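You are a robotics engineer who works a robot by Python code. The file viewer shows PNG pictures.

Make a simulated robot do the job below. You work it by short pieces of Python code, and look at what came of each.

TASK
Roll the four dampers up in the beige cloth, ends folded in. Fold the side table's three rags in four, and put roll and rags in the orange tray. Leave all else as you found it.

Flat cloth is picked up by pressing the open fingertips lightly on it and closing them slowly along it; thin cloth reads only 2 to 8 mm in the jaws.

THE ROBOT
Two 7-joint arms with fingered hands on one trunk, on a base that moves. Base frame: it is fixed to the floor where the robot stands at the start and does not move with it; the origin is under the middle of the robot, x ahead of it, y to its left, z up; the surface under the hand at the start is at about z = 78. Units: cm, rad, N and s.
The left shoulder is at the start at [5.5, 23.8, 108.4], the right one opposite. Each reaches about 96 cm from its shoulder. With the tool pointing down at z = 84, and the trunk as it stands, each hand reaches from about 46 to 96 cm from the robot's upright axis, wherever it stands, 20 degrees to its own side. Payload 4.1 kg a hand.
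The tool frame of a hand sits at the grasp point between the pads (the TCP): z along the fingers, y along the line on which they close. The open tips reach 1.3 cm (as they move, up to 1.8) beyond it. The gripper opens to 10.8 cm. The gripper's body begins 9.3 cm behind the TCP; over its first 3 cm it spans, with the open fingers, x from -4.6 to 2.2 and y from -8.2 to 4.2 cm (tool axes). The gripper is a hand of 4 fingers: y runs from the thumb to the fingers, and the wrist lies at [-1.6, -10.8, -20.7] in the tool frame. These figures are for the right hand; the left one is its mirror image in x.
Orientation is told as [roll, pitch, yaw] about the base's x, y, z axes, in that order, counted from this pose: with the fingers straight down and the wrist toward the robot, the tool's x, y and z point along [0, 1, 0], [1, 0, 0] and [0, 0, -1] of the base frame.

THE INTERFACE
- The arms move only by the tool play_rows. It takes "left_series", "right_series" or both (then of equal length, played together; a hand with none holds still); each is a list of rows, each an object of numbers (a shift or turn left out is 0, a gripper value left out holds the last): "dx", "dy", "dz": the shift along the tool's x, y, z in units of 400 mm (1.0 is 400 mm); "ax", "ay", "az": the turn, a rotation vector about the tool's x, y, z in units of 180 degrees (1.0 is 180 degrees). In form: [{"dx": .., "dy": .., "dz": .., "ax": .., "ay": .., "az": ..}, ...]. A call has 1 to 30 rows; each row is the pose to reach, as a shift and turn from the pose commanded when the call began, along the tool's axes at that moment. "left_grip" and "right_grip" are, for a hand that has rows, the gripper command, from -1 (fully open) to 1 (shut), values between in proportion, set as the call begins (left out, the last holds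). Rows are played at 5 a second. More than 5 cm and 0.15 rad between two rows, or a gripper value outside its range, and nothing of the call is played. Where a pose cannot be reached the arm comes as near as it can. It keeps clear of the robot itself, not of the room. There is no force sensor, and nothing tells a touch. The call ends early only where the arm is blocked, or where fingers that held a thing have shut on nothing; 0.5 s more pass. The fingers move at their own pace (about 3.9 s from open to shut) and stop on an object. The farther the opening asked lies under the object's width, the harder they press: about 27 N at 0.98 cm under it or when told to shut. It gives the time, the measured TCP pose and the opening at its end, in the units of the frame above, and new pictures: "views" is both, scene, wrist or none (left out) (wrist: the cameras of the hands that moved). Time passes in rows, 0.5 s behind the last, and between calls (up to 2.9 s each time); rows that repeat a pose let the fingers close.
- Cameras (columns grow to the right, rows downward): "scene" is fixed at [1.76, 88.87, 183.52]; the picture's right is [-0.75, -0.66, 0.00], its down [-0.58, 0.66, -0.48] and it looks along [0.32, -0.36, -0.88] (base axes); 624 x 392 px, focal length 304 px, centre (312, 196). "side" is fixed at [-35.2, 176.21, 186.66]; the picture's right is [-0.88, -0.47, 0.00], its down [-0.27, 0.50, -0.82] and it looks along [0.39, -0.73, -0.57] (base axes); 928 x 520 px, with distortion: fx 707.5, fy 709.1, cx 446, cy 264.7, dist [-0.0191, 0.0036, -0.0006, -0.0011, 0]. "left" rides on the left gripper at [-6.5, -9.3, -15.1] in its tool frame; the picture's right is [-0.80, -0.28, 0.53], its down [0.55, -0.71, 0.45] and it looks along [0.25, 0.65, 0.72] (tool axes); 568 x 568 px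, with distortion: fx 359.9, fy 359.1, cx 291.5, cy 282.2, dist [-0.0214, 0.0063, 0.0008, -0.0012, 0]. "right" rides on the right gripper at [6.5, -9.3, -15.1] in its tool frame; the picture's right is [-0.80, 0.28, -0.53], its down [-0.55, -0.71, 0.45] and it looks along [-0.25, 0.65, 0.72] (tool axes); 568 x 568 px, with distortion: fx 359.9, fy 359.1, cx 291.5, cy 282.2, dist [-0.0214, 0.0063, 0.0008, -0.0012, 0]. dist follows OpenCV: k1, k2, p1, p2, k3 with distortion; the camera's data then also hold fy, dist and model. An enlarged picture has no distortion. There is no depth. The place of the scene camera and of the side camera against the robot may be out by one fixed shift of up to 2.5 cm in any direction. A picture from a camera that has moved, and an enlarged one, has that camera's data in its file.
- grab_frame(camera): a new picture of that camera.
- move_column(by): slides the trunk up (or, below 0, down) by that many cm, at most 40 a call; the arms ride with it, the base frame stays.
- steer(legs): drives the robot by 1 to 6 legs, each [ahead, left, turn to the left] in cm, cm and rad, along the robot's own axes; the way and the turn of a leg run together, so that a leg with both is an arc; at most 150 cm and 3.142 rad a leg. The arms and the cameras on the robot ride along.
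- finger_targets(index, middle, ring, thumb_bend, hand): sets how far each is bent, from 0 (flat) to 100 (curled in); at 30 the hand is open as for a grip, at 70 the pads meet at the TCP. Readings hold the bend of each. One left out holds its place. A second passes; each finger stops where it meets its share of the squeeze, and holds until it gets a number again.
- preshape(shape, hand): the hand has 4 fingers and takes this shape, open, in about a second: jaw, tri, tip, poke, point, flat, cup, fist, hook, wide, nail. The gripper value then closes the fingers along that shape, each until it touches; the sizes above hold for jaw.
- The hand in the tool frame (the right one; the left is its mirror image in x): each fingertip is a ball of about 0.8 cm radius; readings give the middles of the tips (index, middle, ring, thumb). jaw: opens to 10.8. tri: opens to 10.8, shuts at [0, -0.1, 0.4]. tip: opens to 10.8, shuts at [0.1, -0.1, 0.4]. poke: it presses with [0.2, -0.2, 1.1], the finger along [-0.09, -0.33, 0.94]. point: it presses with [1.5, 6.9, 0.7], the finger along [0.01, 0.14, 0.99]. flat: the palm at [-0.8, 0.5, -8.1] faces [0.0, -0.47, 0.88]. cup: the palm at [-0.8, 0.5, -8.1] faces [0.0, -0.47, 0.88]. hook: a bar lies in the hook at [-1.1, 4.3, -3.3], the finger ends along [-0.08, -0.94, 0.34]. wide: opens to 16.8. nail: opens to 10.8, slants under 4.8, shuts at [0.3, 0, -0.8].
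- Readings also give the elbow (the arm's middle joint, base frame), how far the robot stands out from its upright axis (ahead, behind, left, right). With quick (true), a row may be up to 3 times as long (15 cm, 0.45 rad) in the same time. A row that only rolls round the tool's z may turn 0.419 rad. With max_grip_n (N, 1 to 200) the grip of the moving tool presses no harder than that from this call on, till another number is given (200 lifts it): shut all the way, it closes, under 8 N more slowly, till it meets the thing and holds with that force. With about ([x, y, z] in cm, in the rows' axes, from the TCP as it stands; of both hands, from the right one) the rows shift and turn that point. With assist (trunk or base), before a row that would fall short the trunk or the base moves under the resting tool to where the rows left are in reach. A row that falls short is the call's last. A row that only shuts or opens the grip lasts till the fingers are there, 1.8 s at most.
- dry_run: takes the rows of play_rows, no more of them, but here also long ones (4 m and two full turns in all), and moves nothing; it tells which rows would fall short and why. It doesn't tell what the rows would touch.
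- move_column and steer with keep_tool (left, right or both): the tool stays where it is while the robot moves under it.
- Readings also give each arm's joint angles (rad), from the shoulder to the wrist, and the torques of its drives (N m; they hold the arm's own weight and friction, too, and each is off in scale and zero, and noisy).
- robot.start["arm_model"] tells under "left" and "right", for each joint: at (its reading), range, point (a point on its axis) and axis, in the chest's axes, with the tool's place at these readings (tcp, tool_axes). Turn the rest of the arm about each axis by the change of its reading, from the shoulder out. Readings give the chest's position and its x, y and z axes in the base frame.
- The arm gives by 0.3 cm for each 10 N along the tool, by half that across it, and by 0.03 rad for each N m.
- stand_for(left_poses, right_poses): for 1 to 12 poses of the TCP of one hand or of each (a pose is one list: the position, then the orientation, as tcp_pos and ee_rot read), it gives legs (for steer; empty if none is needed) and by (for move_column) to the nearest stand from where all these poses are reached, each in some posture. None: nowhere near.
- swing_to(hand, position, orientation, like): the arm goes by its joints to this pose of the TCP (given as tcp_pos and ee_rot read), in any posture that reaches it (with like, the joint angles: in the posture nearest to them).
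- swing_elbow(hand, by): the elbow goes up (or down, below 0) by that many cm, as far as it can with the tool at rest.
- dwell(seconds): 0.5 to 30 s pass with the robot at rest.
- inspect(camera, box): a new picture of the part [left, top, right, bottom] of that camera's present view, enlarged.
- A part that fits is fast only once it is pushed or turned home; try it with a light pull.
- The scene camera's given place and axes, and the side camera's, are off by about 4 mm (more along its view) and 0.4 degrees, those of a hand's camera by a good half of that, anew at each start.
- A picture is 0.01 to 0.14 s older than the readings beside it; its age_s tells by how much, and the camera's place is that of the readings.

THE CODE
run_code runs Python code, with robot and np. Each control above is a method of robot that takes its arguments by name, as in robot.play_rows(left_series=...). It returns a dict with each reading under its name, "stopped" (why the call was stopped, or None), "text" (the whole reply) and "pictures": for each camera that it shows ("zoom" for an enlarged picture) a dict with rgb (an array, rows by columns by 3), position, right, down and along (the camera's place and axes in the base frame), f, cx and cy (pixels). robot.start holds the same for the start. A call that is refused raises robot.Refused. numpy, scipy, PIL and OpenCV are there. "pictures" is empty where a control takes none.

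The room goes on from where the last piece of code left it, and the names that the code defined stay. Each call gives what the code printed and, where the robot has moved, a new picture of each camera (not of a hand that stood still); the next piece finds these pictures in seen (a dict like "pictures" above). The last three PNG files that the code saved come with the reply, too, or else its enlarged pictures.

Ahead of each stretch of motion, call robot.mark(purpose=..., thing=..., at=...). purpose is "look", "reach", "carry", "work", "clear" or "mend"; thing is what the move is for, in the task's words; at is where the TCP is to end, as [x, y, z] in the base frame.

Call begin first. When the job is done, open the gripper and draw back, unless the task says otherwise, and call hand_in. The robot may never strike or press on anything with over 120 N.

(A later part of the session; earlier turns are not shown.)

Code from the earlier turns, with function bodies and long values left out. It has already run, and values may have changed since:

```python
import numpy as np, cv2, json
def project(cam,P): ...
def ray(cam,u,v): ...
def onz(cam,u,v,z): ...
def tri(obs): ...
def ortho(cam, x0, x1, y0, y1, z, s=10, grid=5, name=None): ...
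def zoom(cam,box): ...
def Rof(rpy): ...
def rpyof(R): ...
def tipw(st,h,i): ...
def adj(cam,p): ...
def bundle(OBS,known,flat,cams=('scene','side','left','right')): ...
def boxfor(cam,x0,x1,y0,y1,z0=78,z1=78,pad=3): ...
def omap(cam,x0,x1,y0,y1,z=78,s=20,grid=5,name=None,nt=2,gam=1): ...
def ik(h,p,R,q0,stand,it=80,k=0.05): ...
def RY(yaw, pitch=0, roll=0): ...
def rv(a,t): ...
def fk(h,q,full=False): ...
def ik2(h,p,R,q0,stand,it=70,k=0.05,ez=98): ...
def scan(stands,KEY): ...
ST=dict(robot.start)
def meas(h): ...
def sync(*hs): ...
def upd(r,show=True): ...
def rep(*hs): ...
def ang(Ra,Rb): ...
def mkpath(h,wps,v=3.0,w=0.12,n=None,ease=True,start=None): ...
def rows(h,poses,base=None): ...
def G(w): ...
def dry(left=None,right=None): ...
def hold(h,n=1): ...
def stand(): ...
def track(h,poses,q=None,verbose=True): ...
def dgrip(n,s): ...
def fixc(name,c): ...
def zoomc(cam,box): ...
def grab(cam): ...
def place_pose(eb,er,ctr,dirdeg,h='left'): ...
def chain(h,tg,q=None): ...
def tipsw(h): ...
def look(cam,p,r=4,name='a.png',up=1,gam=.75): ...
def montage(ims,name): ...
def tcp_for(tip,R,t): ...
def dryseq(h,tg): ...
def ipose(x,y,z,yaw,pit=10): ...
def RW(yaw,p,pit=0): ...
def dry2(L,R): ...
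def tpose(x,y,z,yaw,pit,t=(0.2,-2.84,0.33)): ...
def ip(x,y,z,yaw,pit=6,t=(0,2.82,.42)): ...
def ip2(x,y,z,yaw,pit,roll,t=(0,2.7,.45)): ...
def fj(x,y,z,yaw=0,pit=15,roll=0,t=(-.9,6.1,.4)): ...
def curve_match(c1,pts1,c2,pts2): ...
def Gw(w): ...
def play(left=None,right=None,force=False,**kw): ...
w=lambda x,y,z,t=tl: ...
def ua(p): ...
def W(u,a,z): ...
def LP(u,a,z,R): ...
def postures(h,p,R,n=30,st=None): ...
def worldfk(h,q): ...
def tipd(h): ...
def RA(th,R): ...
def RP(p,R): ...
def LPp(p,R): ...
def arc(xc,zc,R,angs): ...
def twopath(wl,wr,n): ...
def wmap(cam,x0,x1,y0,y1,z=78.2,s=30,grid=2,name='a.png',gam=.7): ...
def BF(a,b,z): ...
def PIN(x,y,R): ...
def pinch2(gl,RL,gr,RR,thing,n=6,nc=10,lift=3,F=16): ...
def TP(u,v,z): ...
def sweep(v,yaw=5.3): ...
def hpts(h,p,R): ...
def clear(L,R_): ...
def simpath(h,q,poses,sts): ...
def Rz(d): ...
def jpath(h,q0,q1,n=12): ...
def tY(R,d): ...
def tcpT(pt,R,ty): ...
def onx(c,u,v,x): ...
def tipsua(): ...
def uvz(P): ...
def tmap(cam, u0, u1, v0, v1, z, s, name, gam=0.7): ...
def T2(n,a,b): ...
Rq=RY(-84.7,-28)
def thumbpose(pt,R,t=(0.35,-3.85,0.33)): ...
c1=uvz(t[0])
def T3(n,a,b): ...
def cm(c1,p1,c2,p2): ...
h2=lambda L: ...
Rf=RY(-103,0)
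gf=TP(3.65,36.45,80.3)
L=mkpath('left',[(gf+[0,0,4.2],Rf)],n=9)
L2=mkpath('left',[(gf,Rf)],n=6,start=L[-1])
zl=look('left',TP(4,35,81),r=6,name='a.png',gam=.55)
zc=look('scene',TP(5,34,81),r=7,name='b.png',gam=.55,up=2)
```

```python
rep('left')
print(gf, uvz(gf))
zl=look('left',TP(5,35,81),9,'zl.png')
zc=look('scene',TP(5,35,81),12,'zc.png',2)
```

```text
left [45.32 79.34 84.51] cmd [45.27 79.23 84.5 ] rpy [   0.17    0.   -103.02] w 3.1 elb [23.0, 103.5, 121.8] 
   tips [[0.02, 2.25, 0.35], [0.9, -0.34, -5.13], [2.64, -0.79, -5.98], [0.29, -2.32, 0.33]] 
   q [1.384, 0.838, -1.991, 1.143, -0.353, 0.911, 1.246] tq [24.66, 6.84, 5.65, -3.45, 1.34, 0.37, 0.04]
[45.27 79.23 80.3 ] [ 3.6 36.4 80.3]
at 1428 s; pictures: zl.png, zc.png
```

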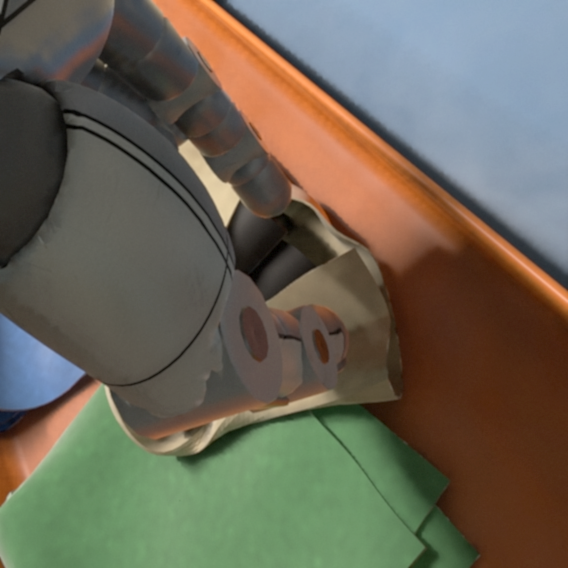

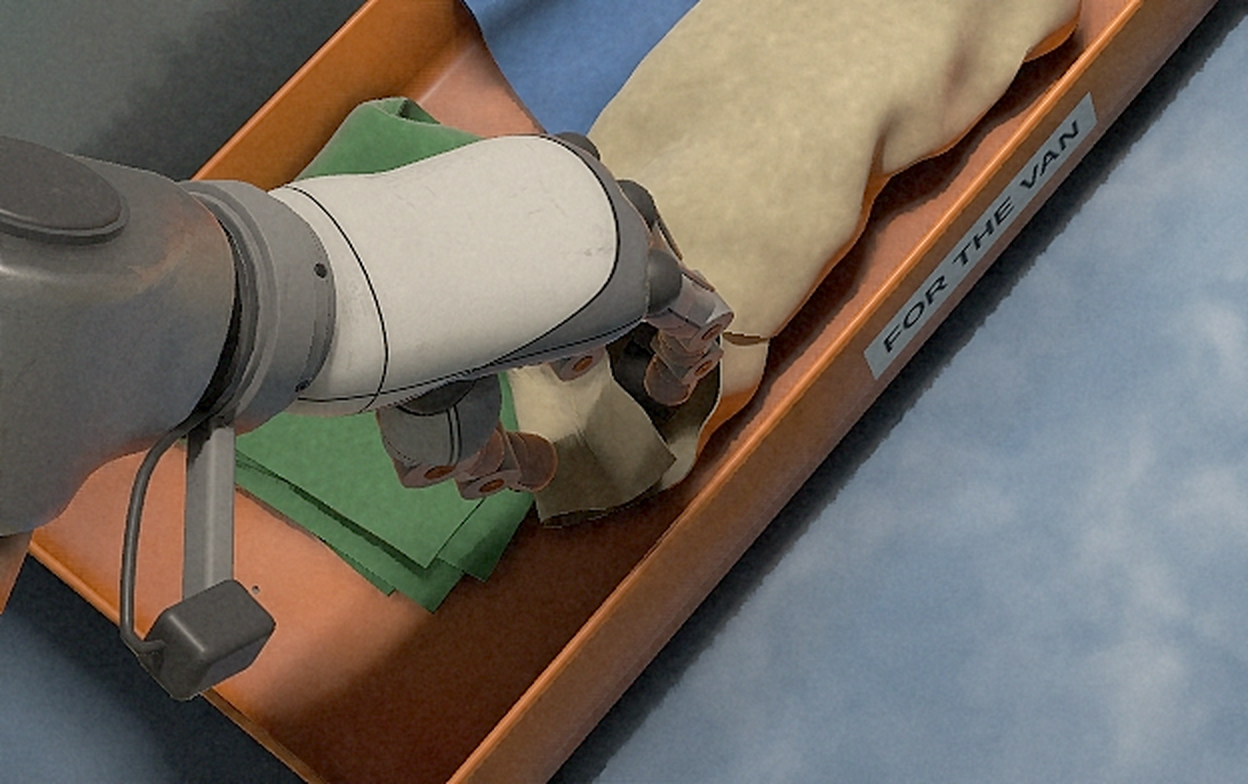

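```python
zc=look('scene',TP(8,25,81),28,'zc.png',2)
zs=look('side',TP(8,25,81),28,'zs.png',1)
zr=look('right',TP(7,22,81),18,'zr.png',1)
```

```text
at 1428 s; pictures: zc.png, zs.png, zr.png
```

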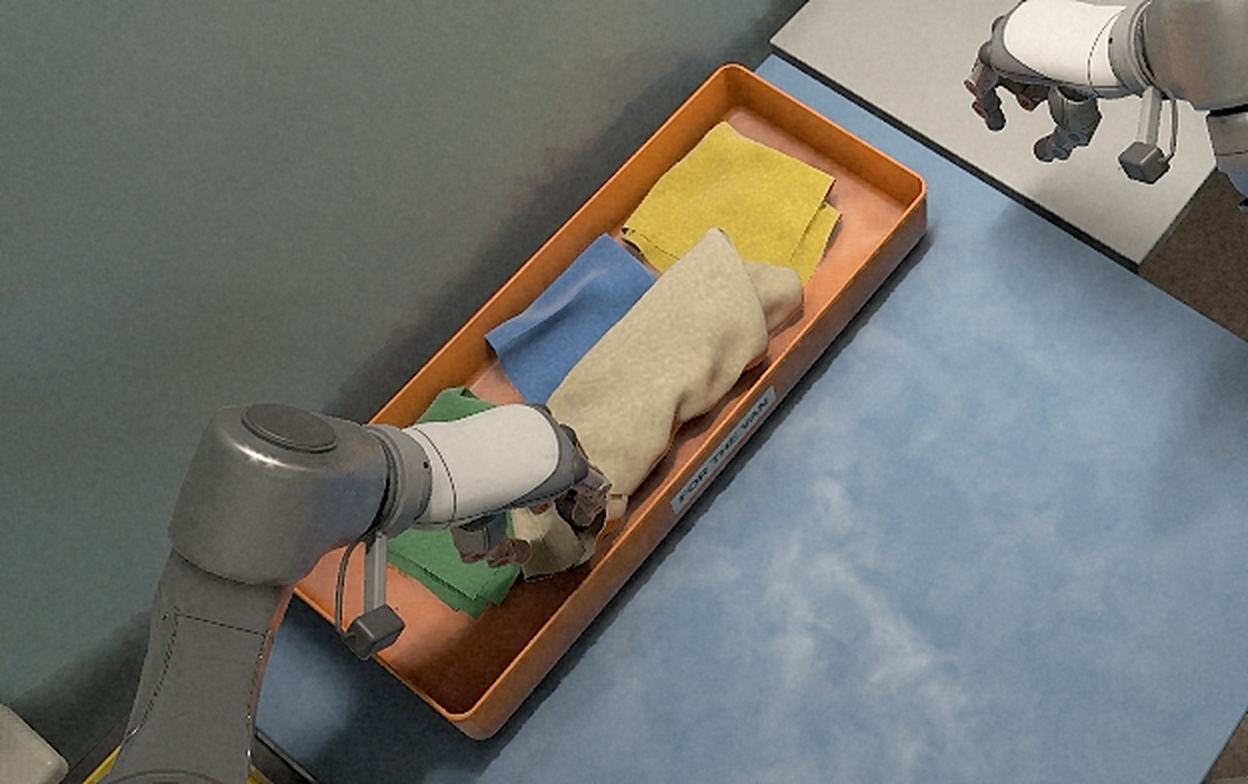

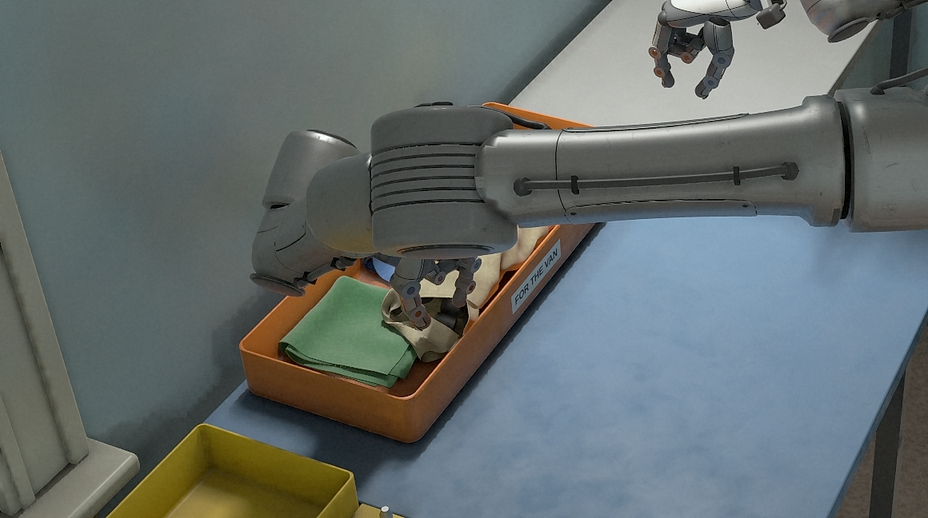

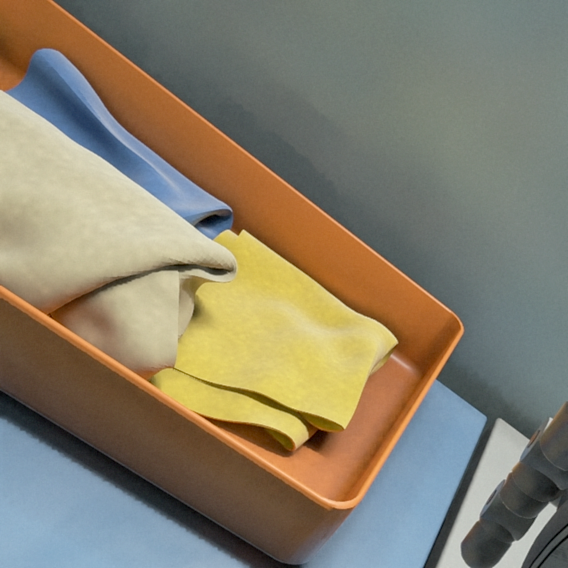

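```python
gf=TP(3.5,36.3,80.3)
robot.mark(purpose='mend',thing='beige cloth, left end flap',at=[float(x) for x in gf])
r=play(left=mkpath('left',[(gf,Rf)],n=6))
rep('left');print([uvz(t) for t in tipsw('left')])
zl=look('left',TP(4.5,35.5,80.5),6,'zl.png')
zc=look('scene',TP(5,35,81),9,'zc.png',2)
```

```text
left [45.16 79.21 80.28] cmd [45.13 79.07 80.3 ] rpy [   0.11   -0.11 -103.02] w 3.1 elb [23.1, 102.6, 118.7] 
   tips [[0.02, 2.25, 0.35], [0.9, -0.34, -5.13], [2.64, -0.79, -5.98], [0.29, -2.32, 0.33]] 
   q [1.311, 0.787, -1.983, 1.072, -0.342, 0.897, 1.199] tq [24.84, 7.51, 5.09, -2.66, 1.18, 0.31, 0.06]
[array([ 2.9, 34.3, 79.9]), array([ 4.5, 38.5, 79.9])]
at 1429 s; pictures: scene, left, side, zl.png, zc.png
```

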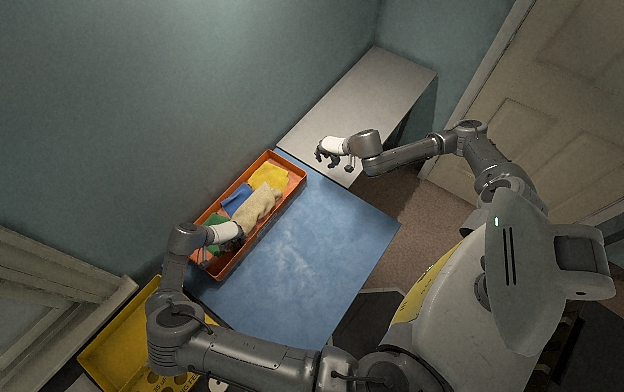

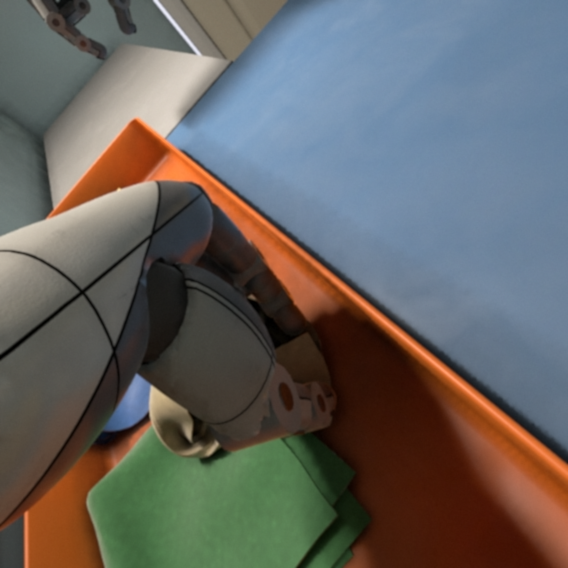

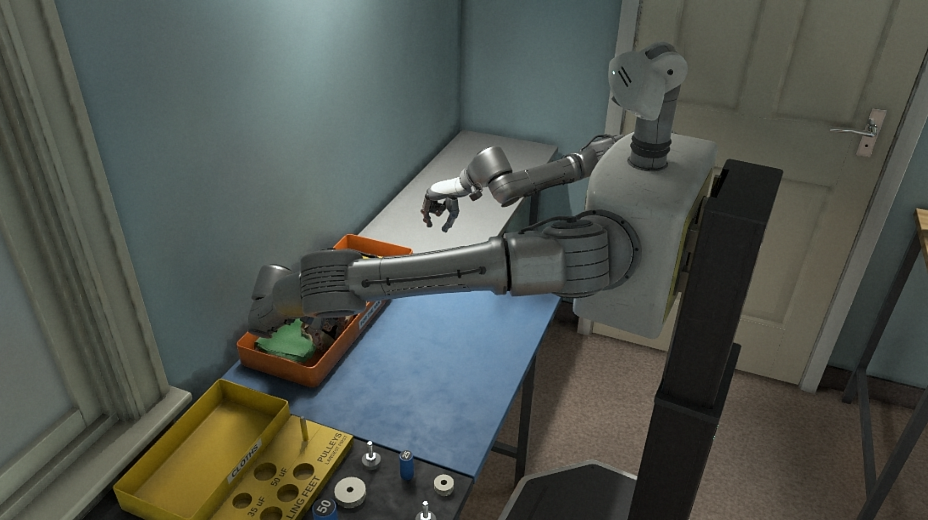

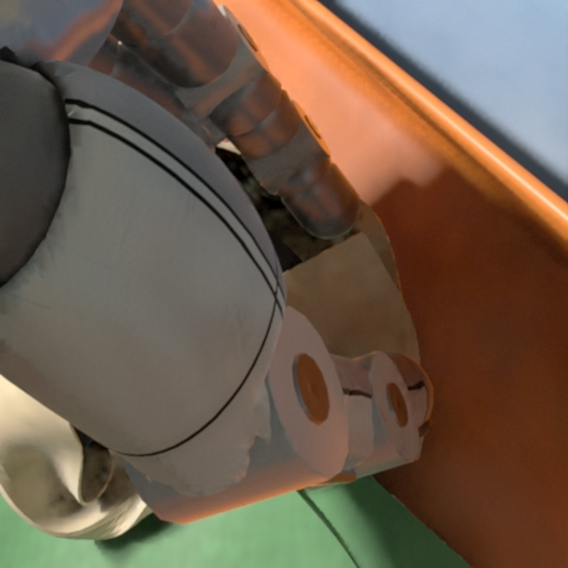

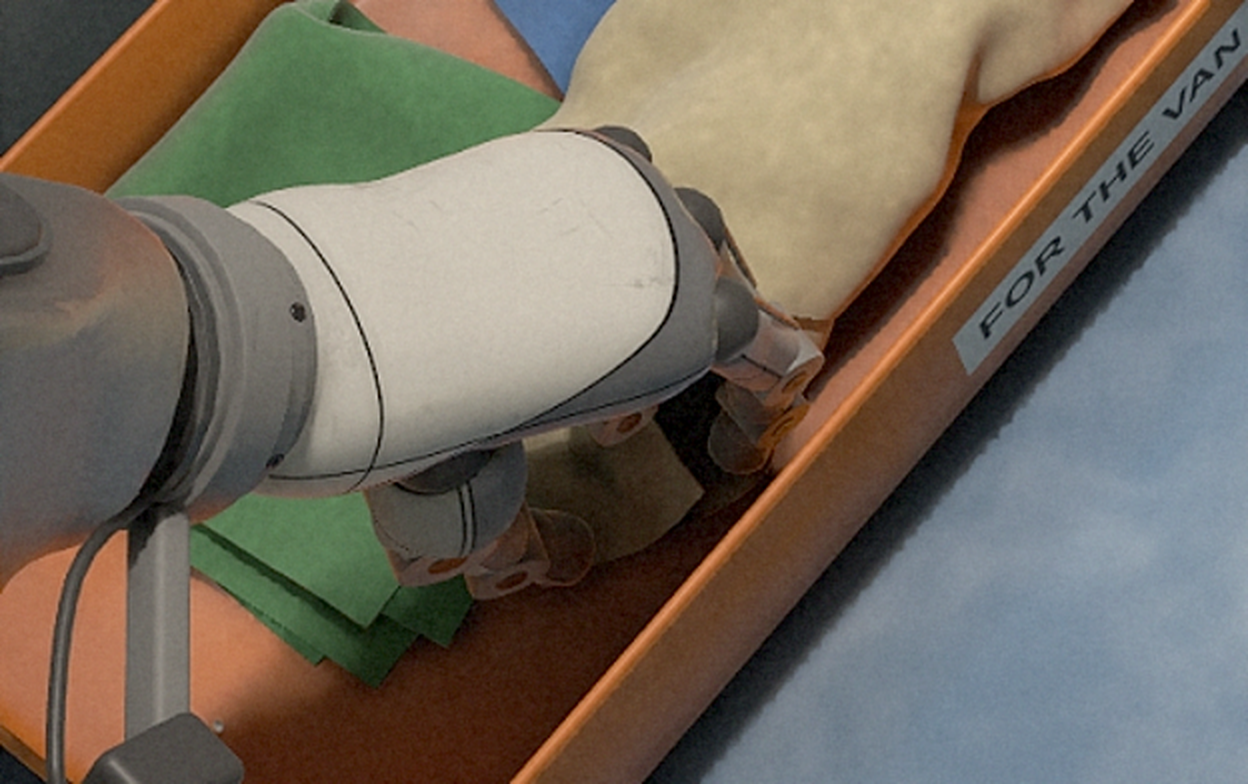

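```python
r=play(left=hold('left',8),left_grip=1,max_grip_n=12)
rep('left');print([uvz(t) for t in tipsw('left')],tipd('left'))
zl=look('left',TP(4,35.8,80.5),5,'zl.png')
zc=look('scene',TP(5,35,81),9,'zc.png',2)
```

```text
left [45.16 79.19 80.31] cmd [45.13 79.07 80.3 ] rpy [   0.17   -0.11 -103.02] w 0.0 elb [23.1, 102.6, 118.7] 
   tips [[-0.24, 0.59, 0.51], [0.94, -0.3, -6.46], [2.69, -0.39, -7.05], [-0.09, -0.63, 0.39]] 
   q [1.312, 0.787, -1.983, 1.073, -0.344, 0.897, 1.199] tq [24.63, 7.77, 4.99, -2.61, 1.27, 0.42, 0.01]
[array([ 3.1, 35.9, 79.8]), array([ 3.7, 37. , 79.9])] 1.24
at 1433 s; pictures: scene, left, side, zl.png, zc.png
```

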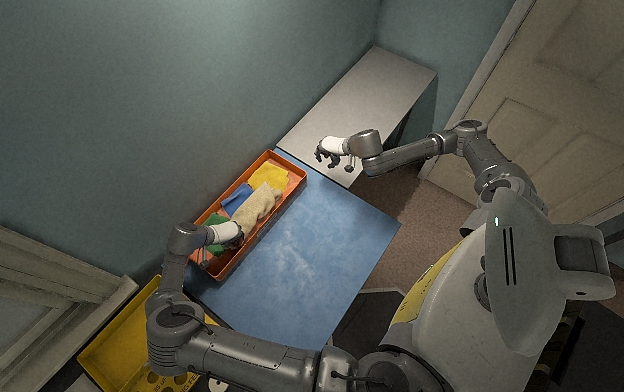

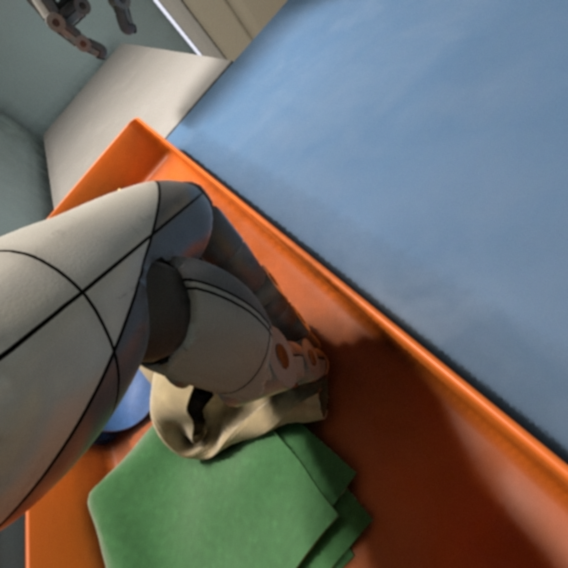

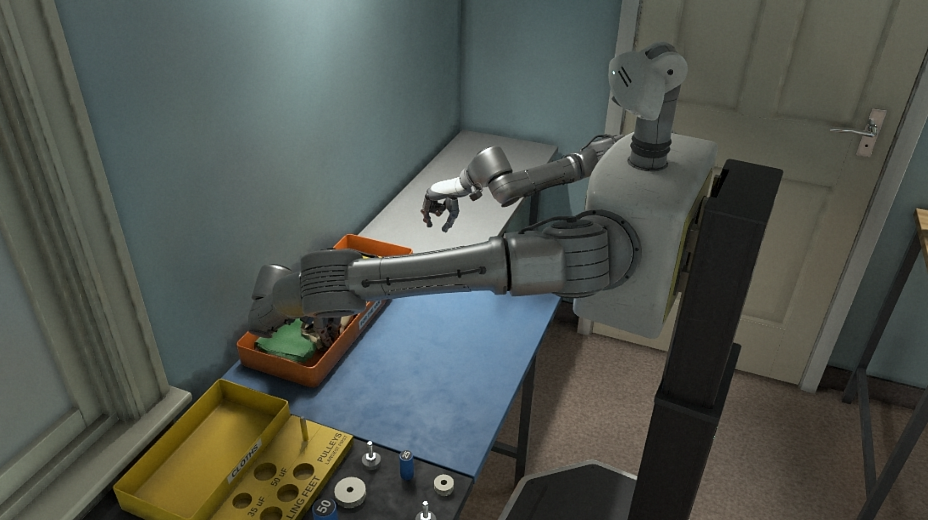

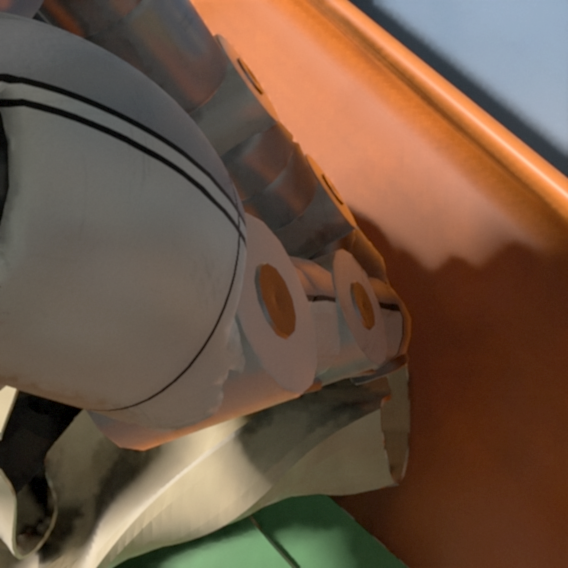

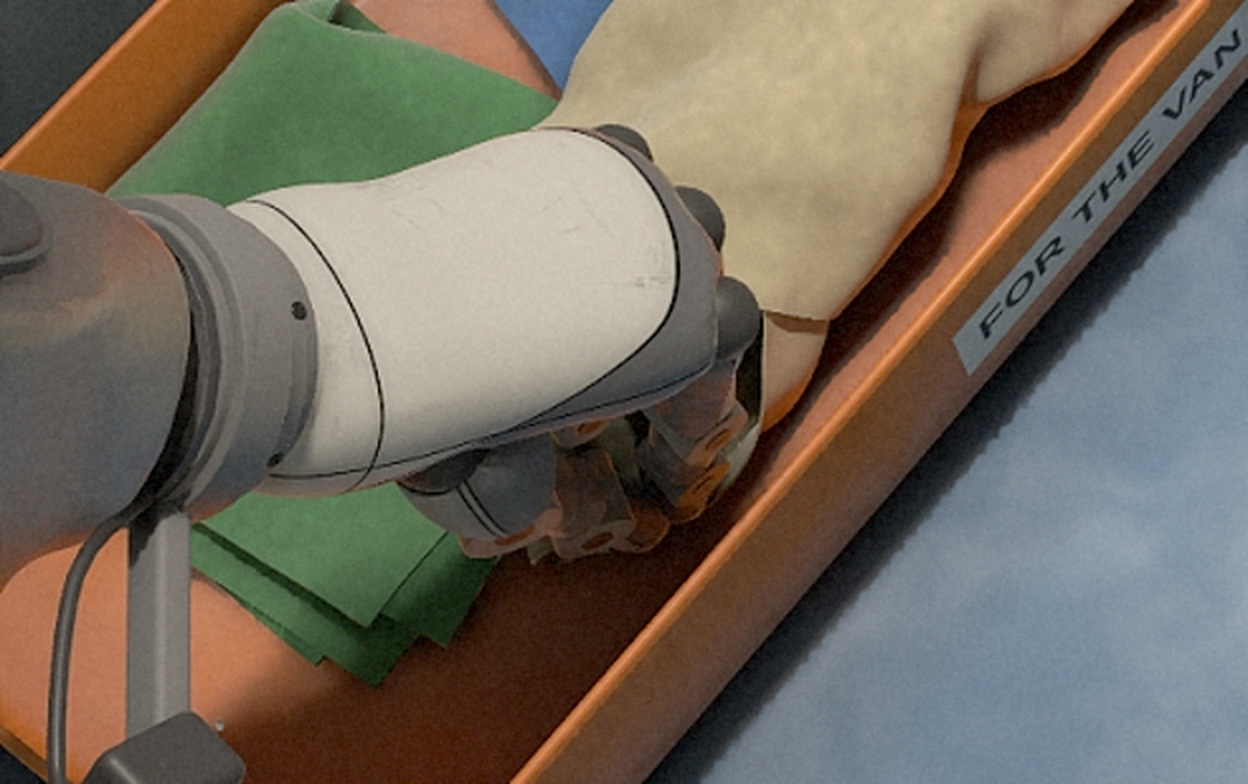

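```python
p1=TP(3.9,36.6,83.0);R1=RY(-101,-6)
robot.mark(purpose='mend',thing='beige cloth, left end flap',at=[float(x) for x in p1])
r=play(left=mkpath('left',[(p1,R1)],n=6),left_grip=1,max_grip_n=15)
rep('left');print([uvz(t) for t in tipsw('left')],tipd('left'))
zl=look('left',TP(5,35.8,81.5),7,'zl.png')
zc=look('scene',TP(5,35,81),9,'zc.png',2)
zs=look('side',TP(5,35,81),9,'zs.png',1)
```

```text
left [45.54 79.52 82.94] cmd [45.5 79.4 83. ] rpy [   0.23   -6.02 -101.01] w 0.0 elb [22.4, 104.1, 119.2] 
   tips [[-0.31, 0.45, 0.45], [0.94, -0.3, -6.46], [2.69, -0.39, -7.05], [-0.09, -0.63, 0.39]] 
   q [1.307, 0.833, -1.953, 1.087, -0.25, 0.946, 1.152] tq [24.77, 7.79, 5.71, -2.79, 1.39, 0.51, 0.08]
[array([ 3.5, 36.3, 82.5]), array([ 4. , 37.3, 82.5])] 1.1
at 1435 s; pictures: scene, left, side, zl.png, zc.png, zs.png
```

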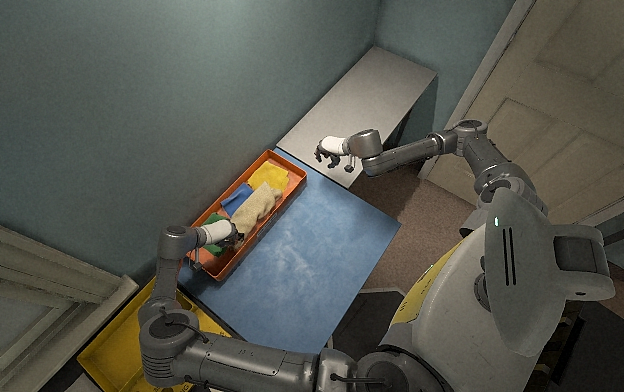

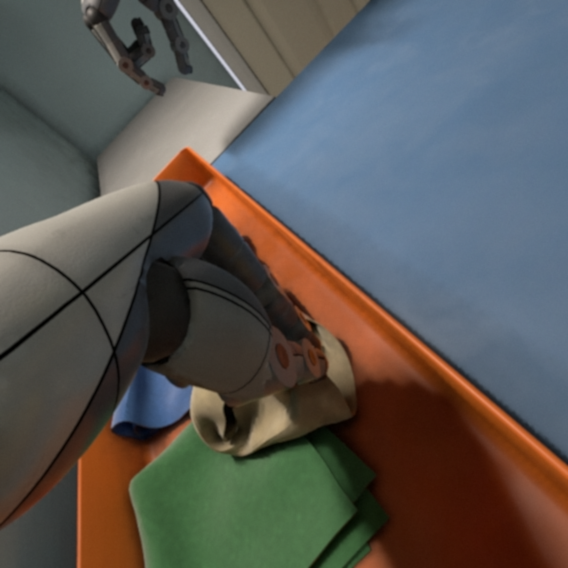

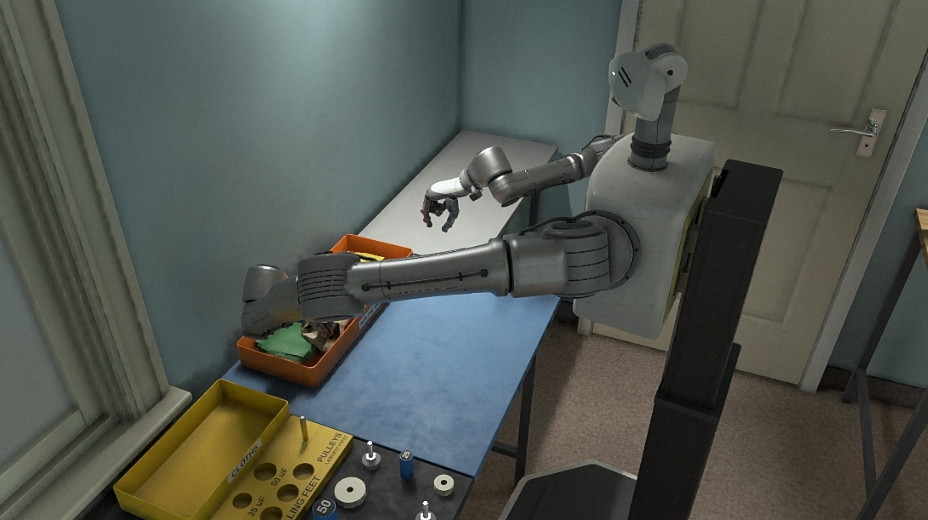

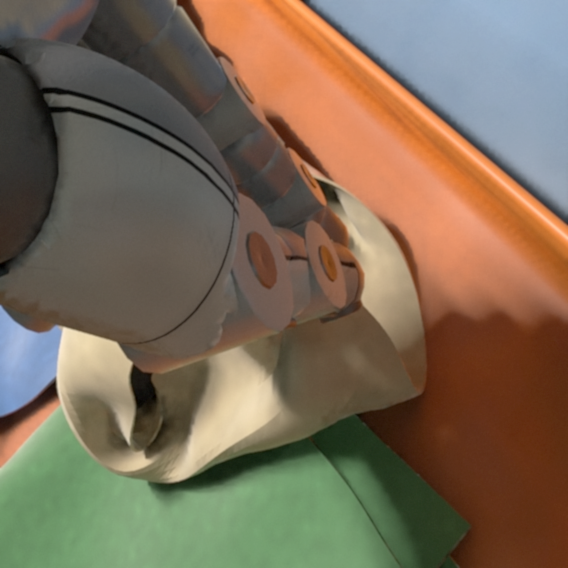

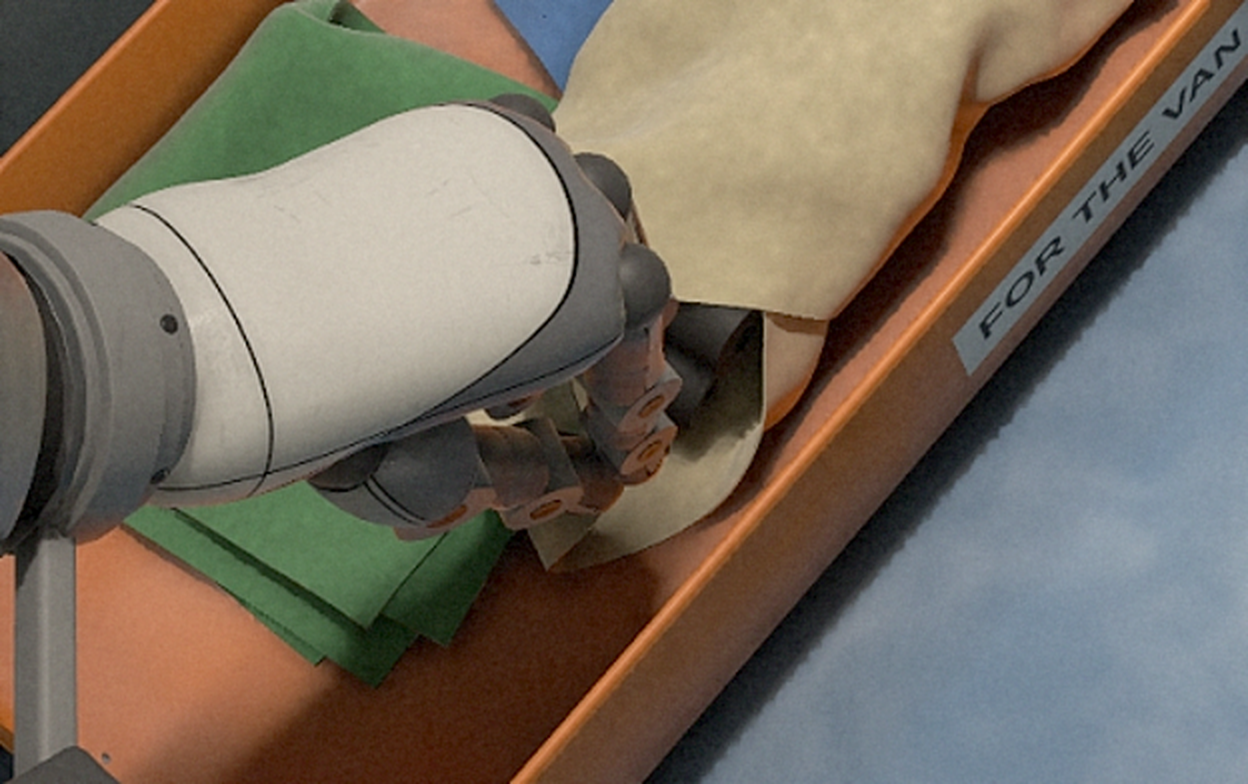

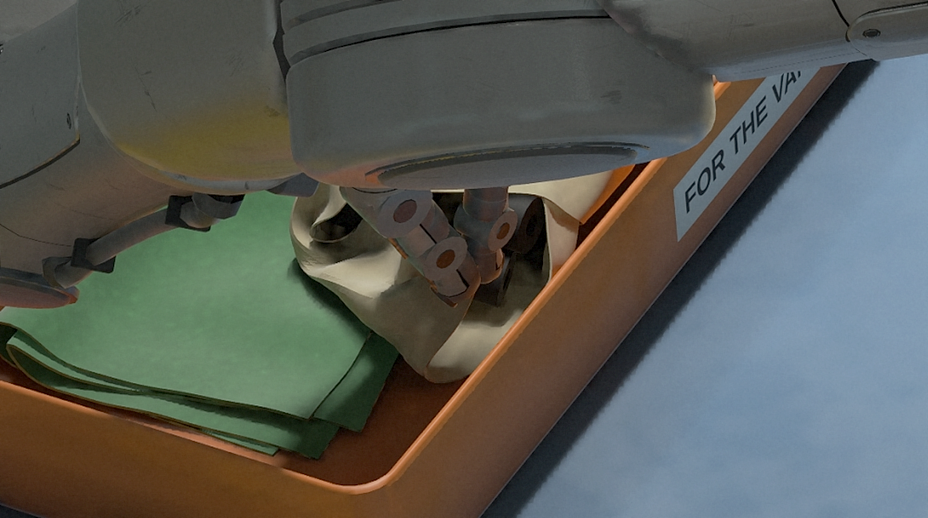

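```python
p2=TP(4.6,35.0,84.2);p3=TP(5.2,32.6,84.5)
R2=RY(-100,0);R3=RY(-98,10)
robot.mark(purpose='mend',thing='beige cloth, left end flap over the damper eyes',at=[float(x) for x in p3])
r=play(left=mkpath('left',[(p2,R2),(p3,R3)],n=9))
rep('left');print([uvz(t) for t in tipsw('left')],tipd('left'))
zl=look('left',TP(5.5,34.5,81.5),7,'zl.png')
zc=look('scene',TP(5,34,81),9,'zc.png',2)
zs=look('side',TP(5,34,81),9,'zs.png',1)
```

```text
left [47.22 75.62 84.48] cmd [47.17 75.54 84.5 ] rpy [  0.23  10.08 -98.09] w 0.0 elb [25.4, 98.3, 124.6] 
   tips [[-0.27, 0.5, 0.54], [0.94, -0.3, -6.46], [2.69, -0.39, -7.05], [-0.09, -0.63, 0.39]] 
   q [1.515, 0.716, -2.131, 1.138, -0.401, 0.784, 1.48] tq [26.02, 7.7, 5.32, -3.54, 1.2, -0.03, 0.02]
[array([ 4.9, 32.3, 83.9]), array([ 5.3, 33.4, 84.2])] 1.15
at 1437 s; pictures: scene, left, side, zl.png, zc.png, zs.png
```

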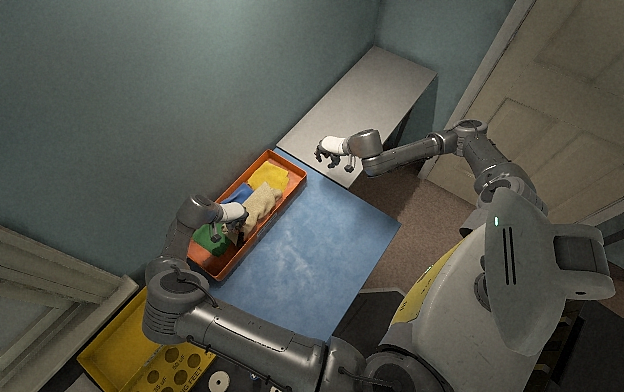

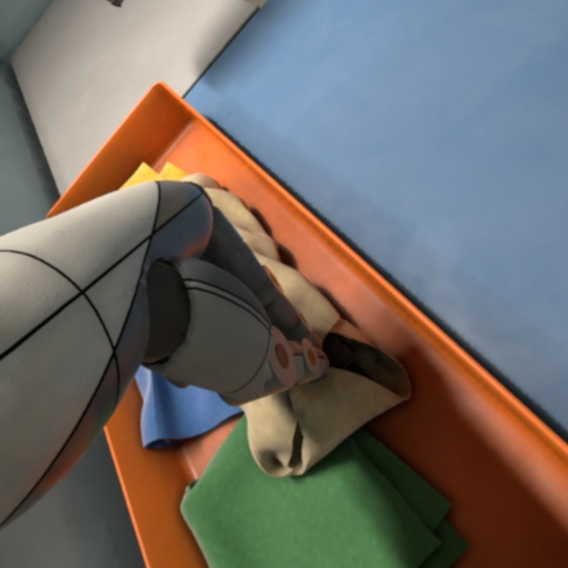

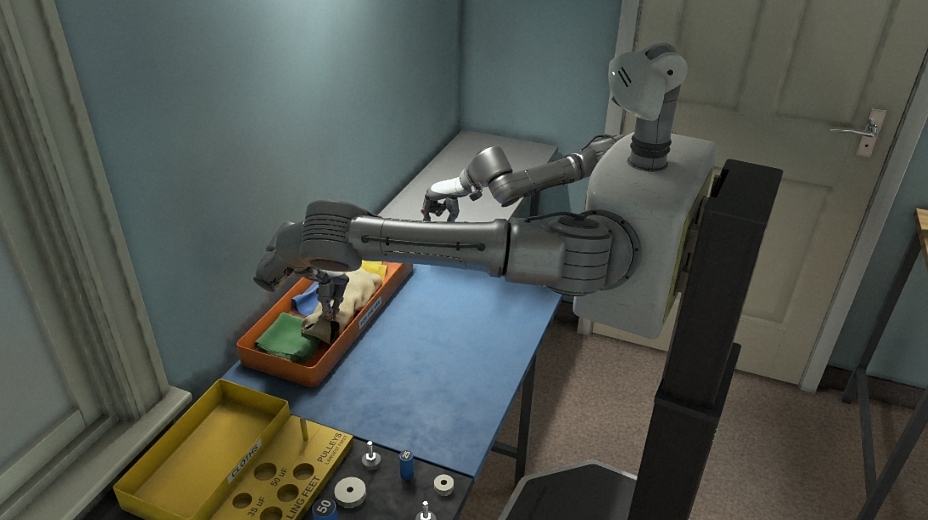

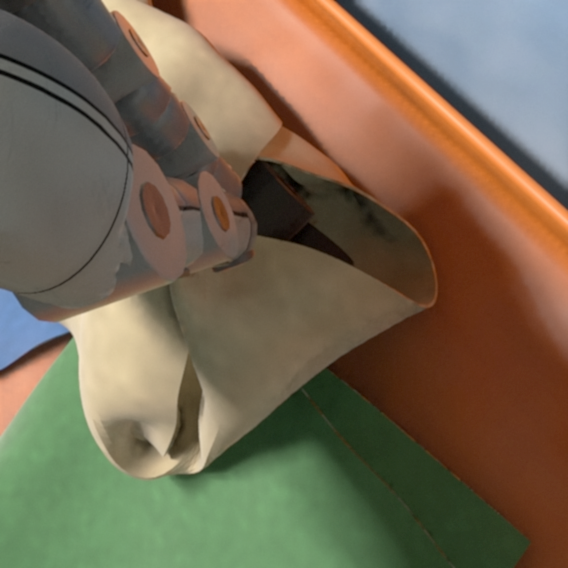

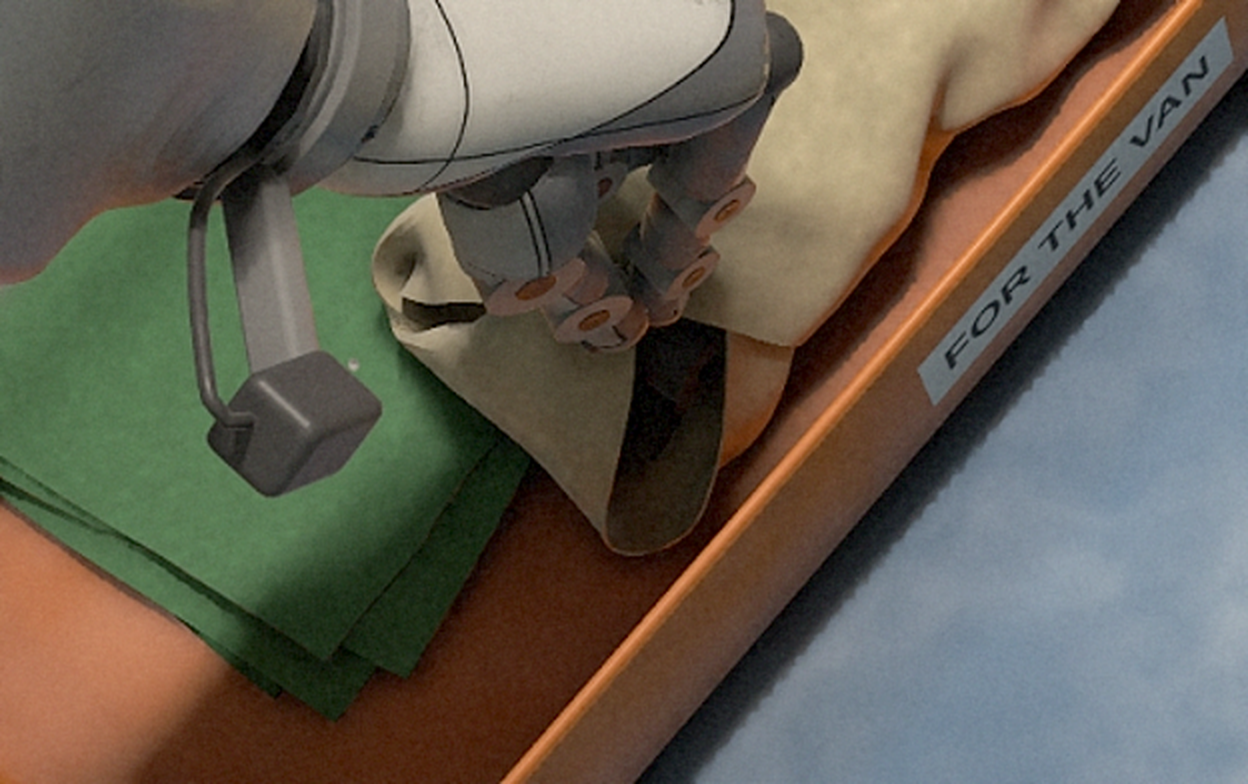

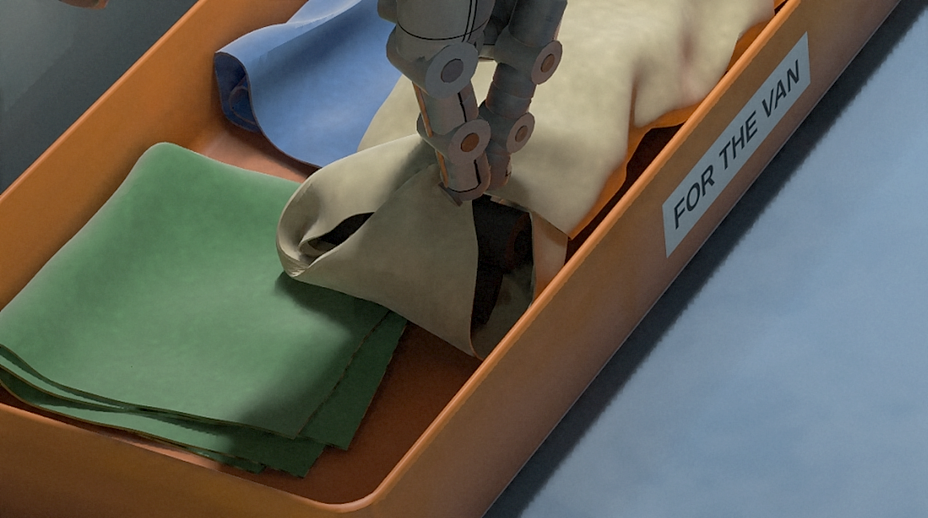

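```python
def T33(n,a=None,b=None,c=None):
    obs=[]
    if a: obs.append((zl,*a))
    if b: obs.append((zc,b[0]/2,b[1]/2))
    if c: obs.append((zs,*c))
    t=tri(obs);print(n,uvz(t[0]),t[1]);return t[0]
T33('ear',(430,303),(618,552),(474,355))
T33('far corner',(195,472),(398,338),(292,276))
T33('outer near corner',(281,127),(795,345),(570,237))
T33('inner edge meets outer',(255,162),(724,330),(532,213))
T33('slit right end',(192,356),(486,308),(378,212))
zl=look('left',TP(8.5,35.5,81.5),3.5,'zl2.png',gam=.5)
zs2=look('side',TP(6,35,81),5,'zs2.png',1,gam=.45)
zc2=look('scene',TP(6,35,81),5,'zc2.png',2,gam=.45)
```

```text
ear [ 3.3 36.7 79.5] [0.08 0.09 0.04]
far corner [11.  35.9 79.9] [0.05 0.14 0.11]
outer near corner [ 3.  30.7 80.2] [0.16 0.1  0.08]
inner edge meets outer [ 4.  31.6 81.7] [0.14 0.08 0.13]
slit right end [ 8.2 34.6 82.7] [0.11 0.16 0.06]
at 1437 s; pictures: zl2.png, zs2.png, zc2.png
```

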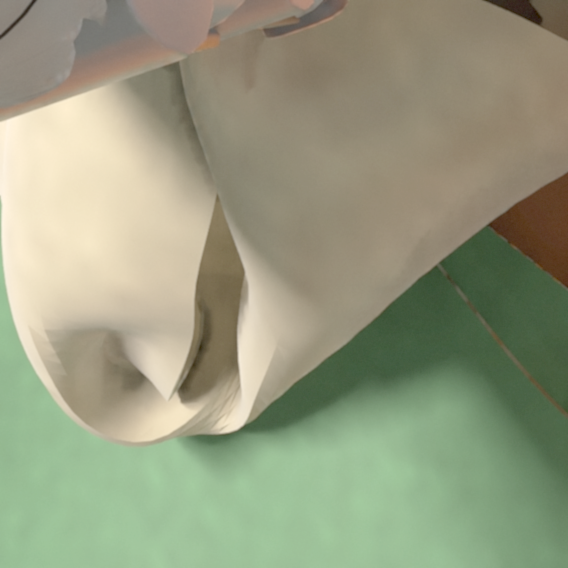

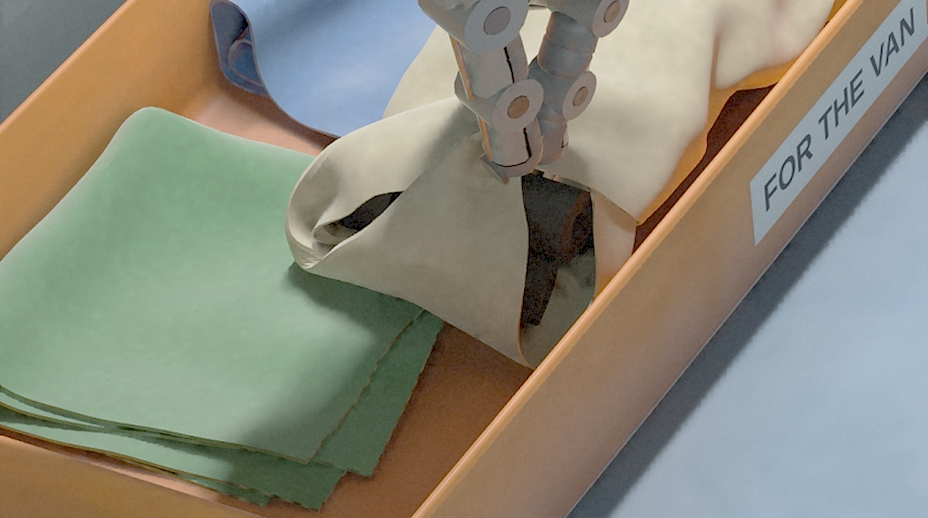

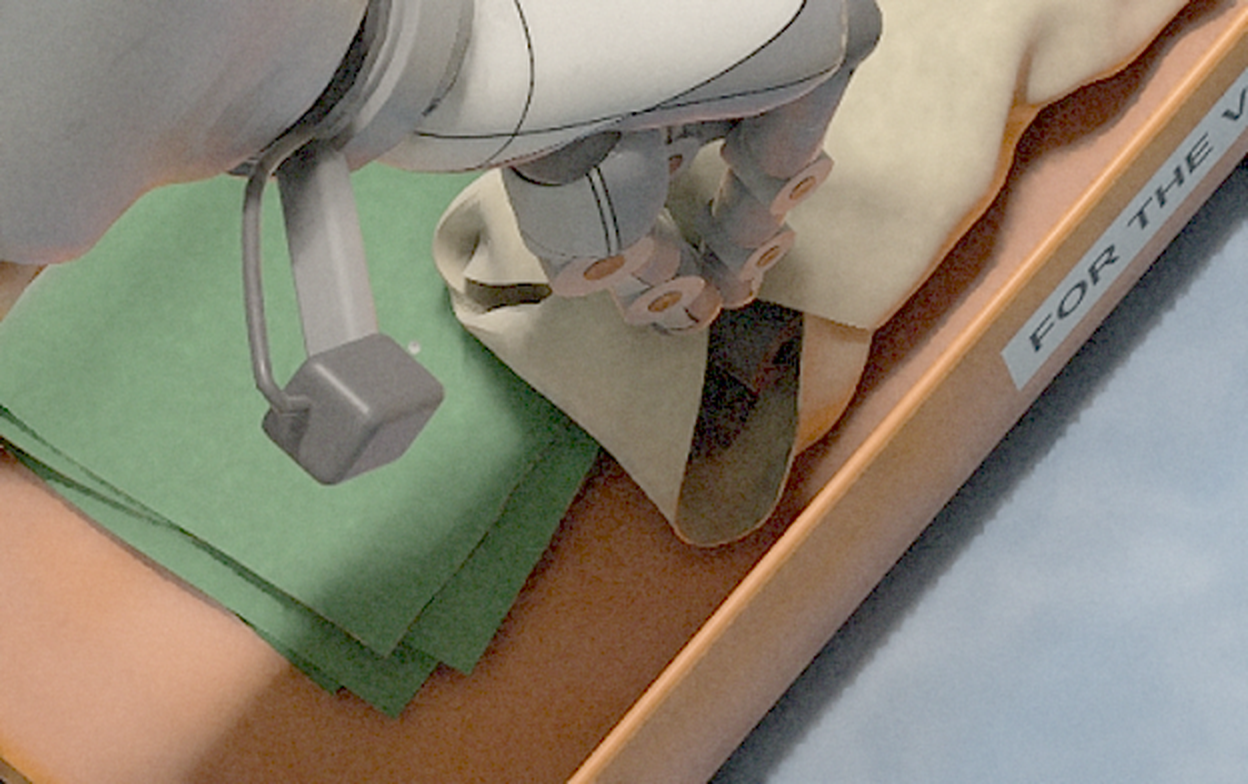

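```python
p4=TP(4.0,30.7,83.6);R4=RY(-106,22)
robot.mark(purpose='mend',thing='beige cloth, left end flap laid onto the roll',at=[float(x) for x in p4])
r=play(left=mkpath('left',[(p4,R4)],n=7))
rep('left');print([uvz(t) for t in tipsw('left')],tipd('left'))
zl=look('left',TP(5.5,33.5,81.5),7,'zl.png',gam=.6)
zc=look('scene',TP(5,33,81),8,'zc.png',2,gam=.6)
zs=look('side',TP(5,33,81),7,'zs.png',1,gam=.6)
```

```text
left [46.23 73.6  83.55] cmd [46.15 73.54 83.6 ] rpy [  -0.11   21.89 -105.88] w 0.0 elb [26.9, 93.1, 126.2] 
   tips [[-0.27, 0.5, 0.54], [0.94, -0.3, -6.46], [2.69, -0.39, -7.05], [-0.09, -0.63, 0.39]] 
   q [1.6, 0.59, -2.215, 1.134, -0.583, 0.787, 1.611] tq [27.3, 6.36, 4.55, -4.73, 1.26, 0.09, -0.11]
[array([ 3.7, 30.6, 82.9]), array([ 4.3, 31.5, 83.4])] 1.15
at 1439 s; pictures: scene, left, side, zl.png, zc.png, zs.png
```

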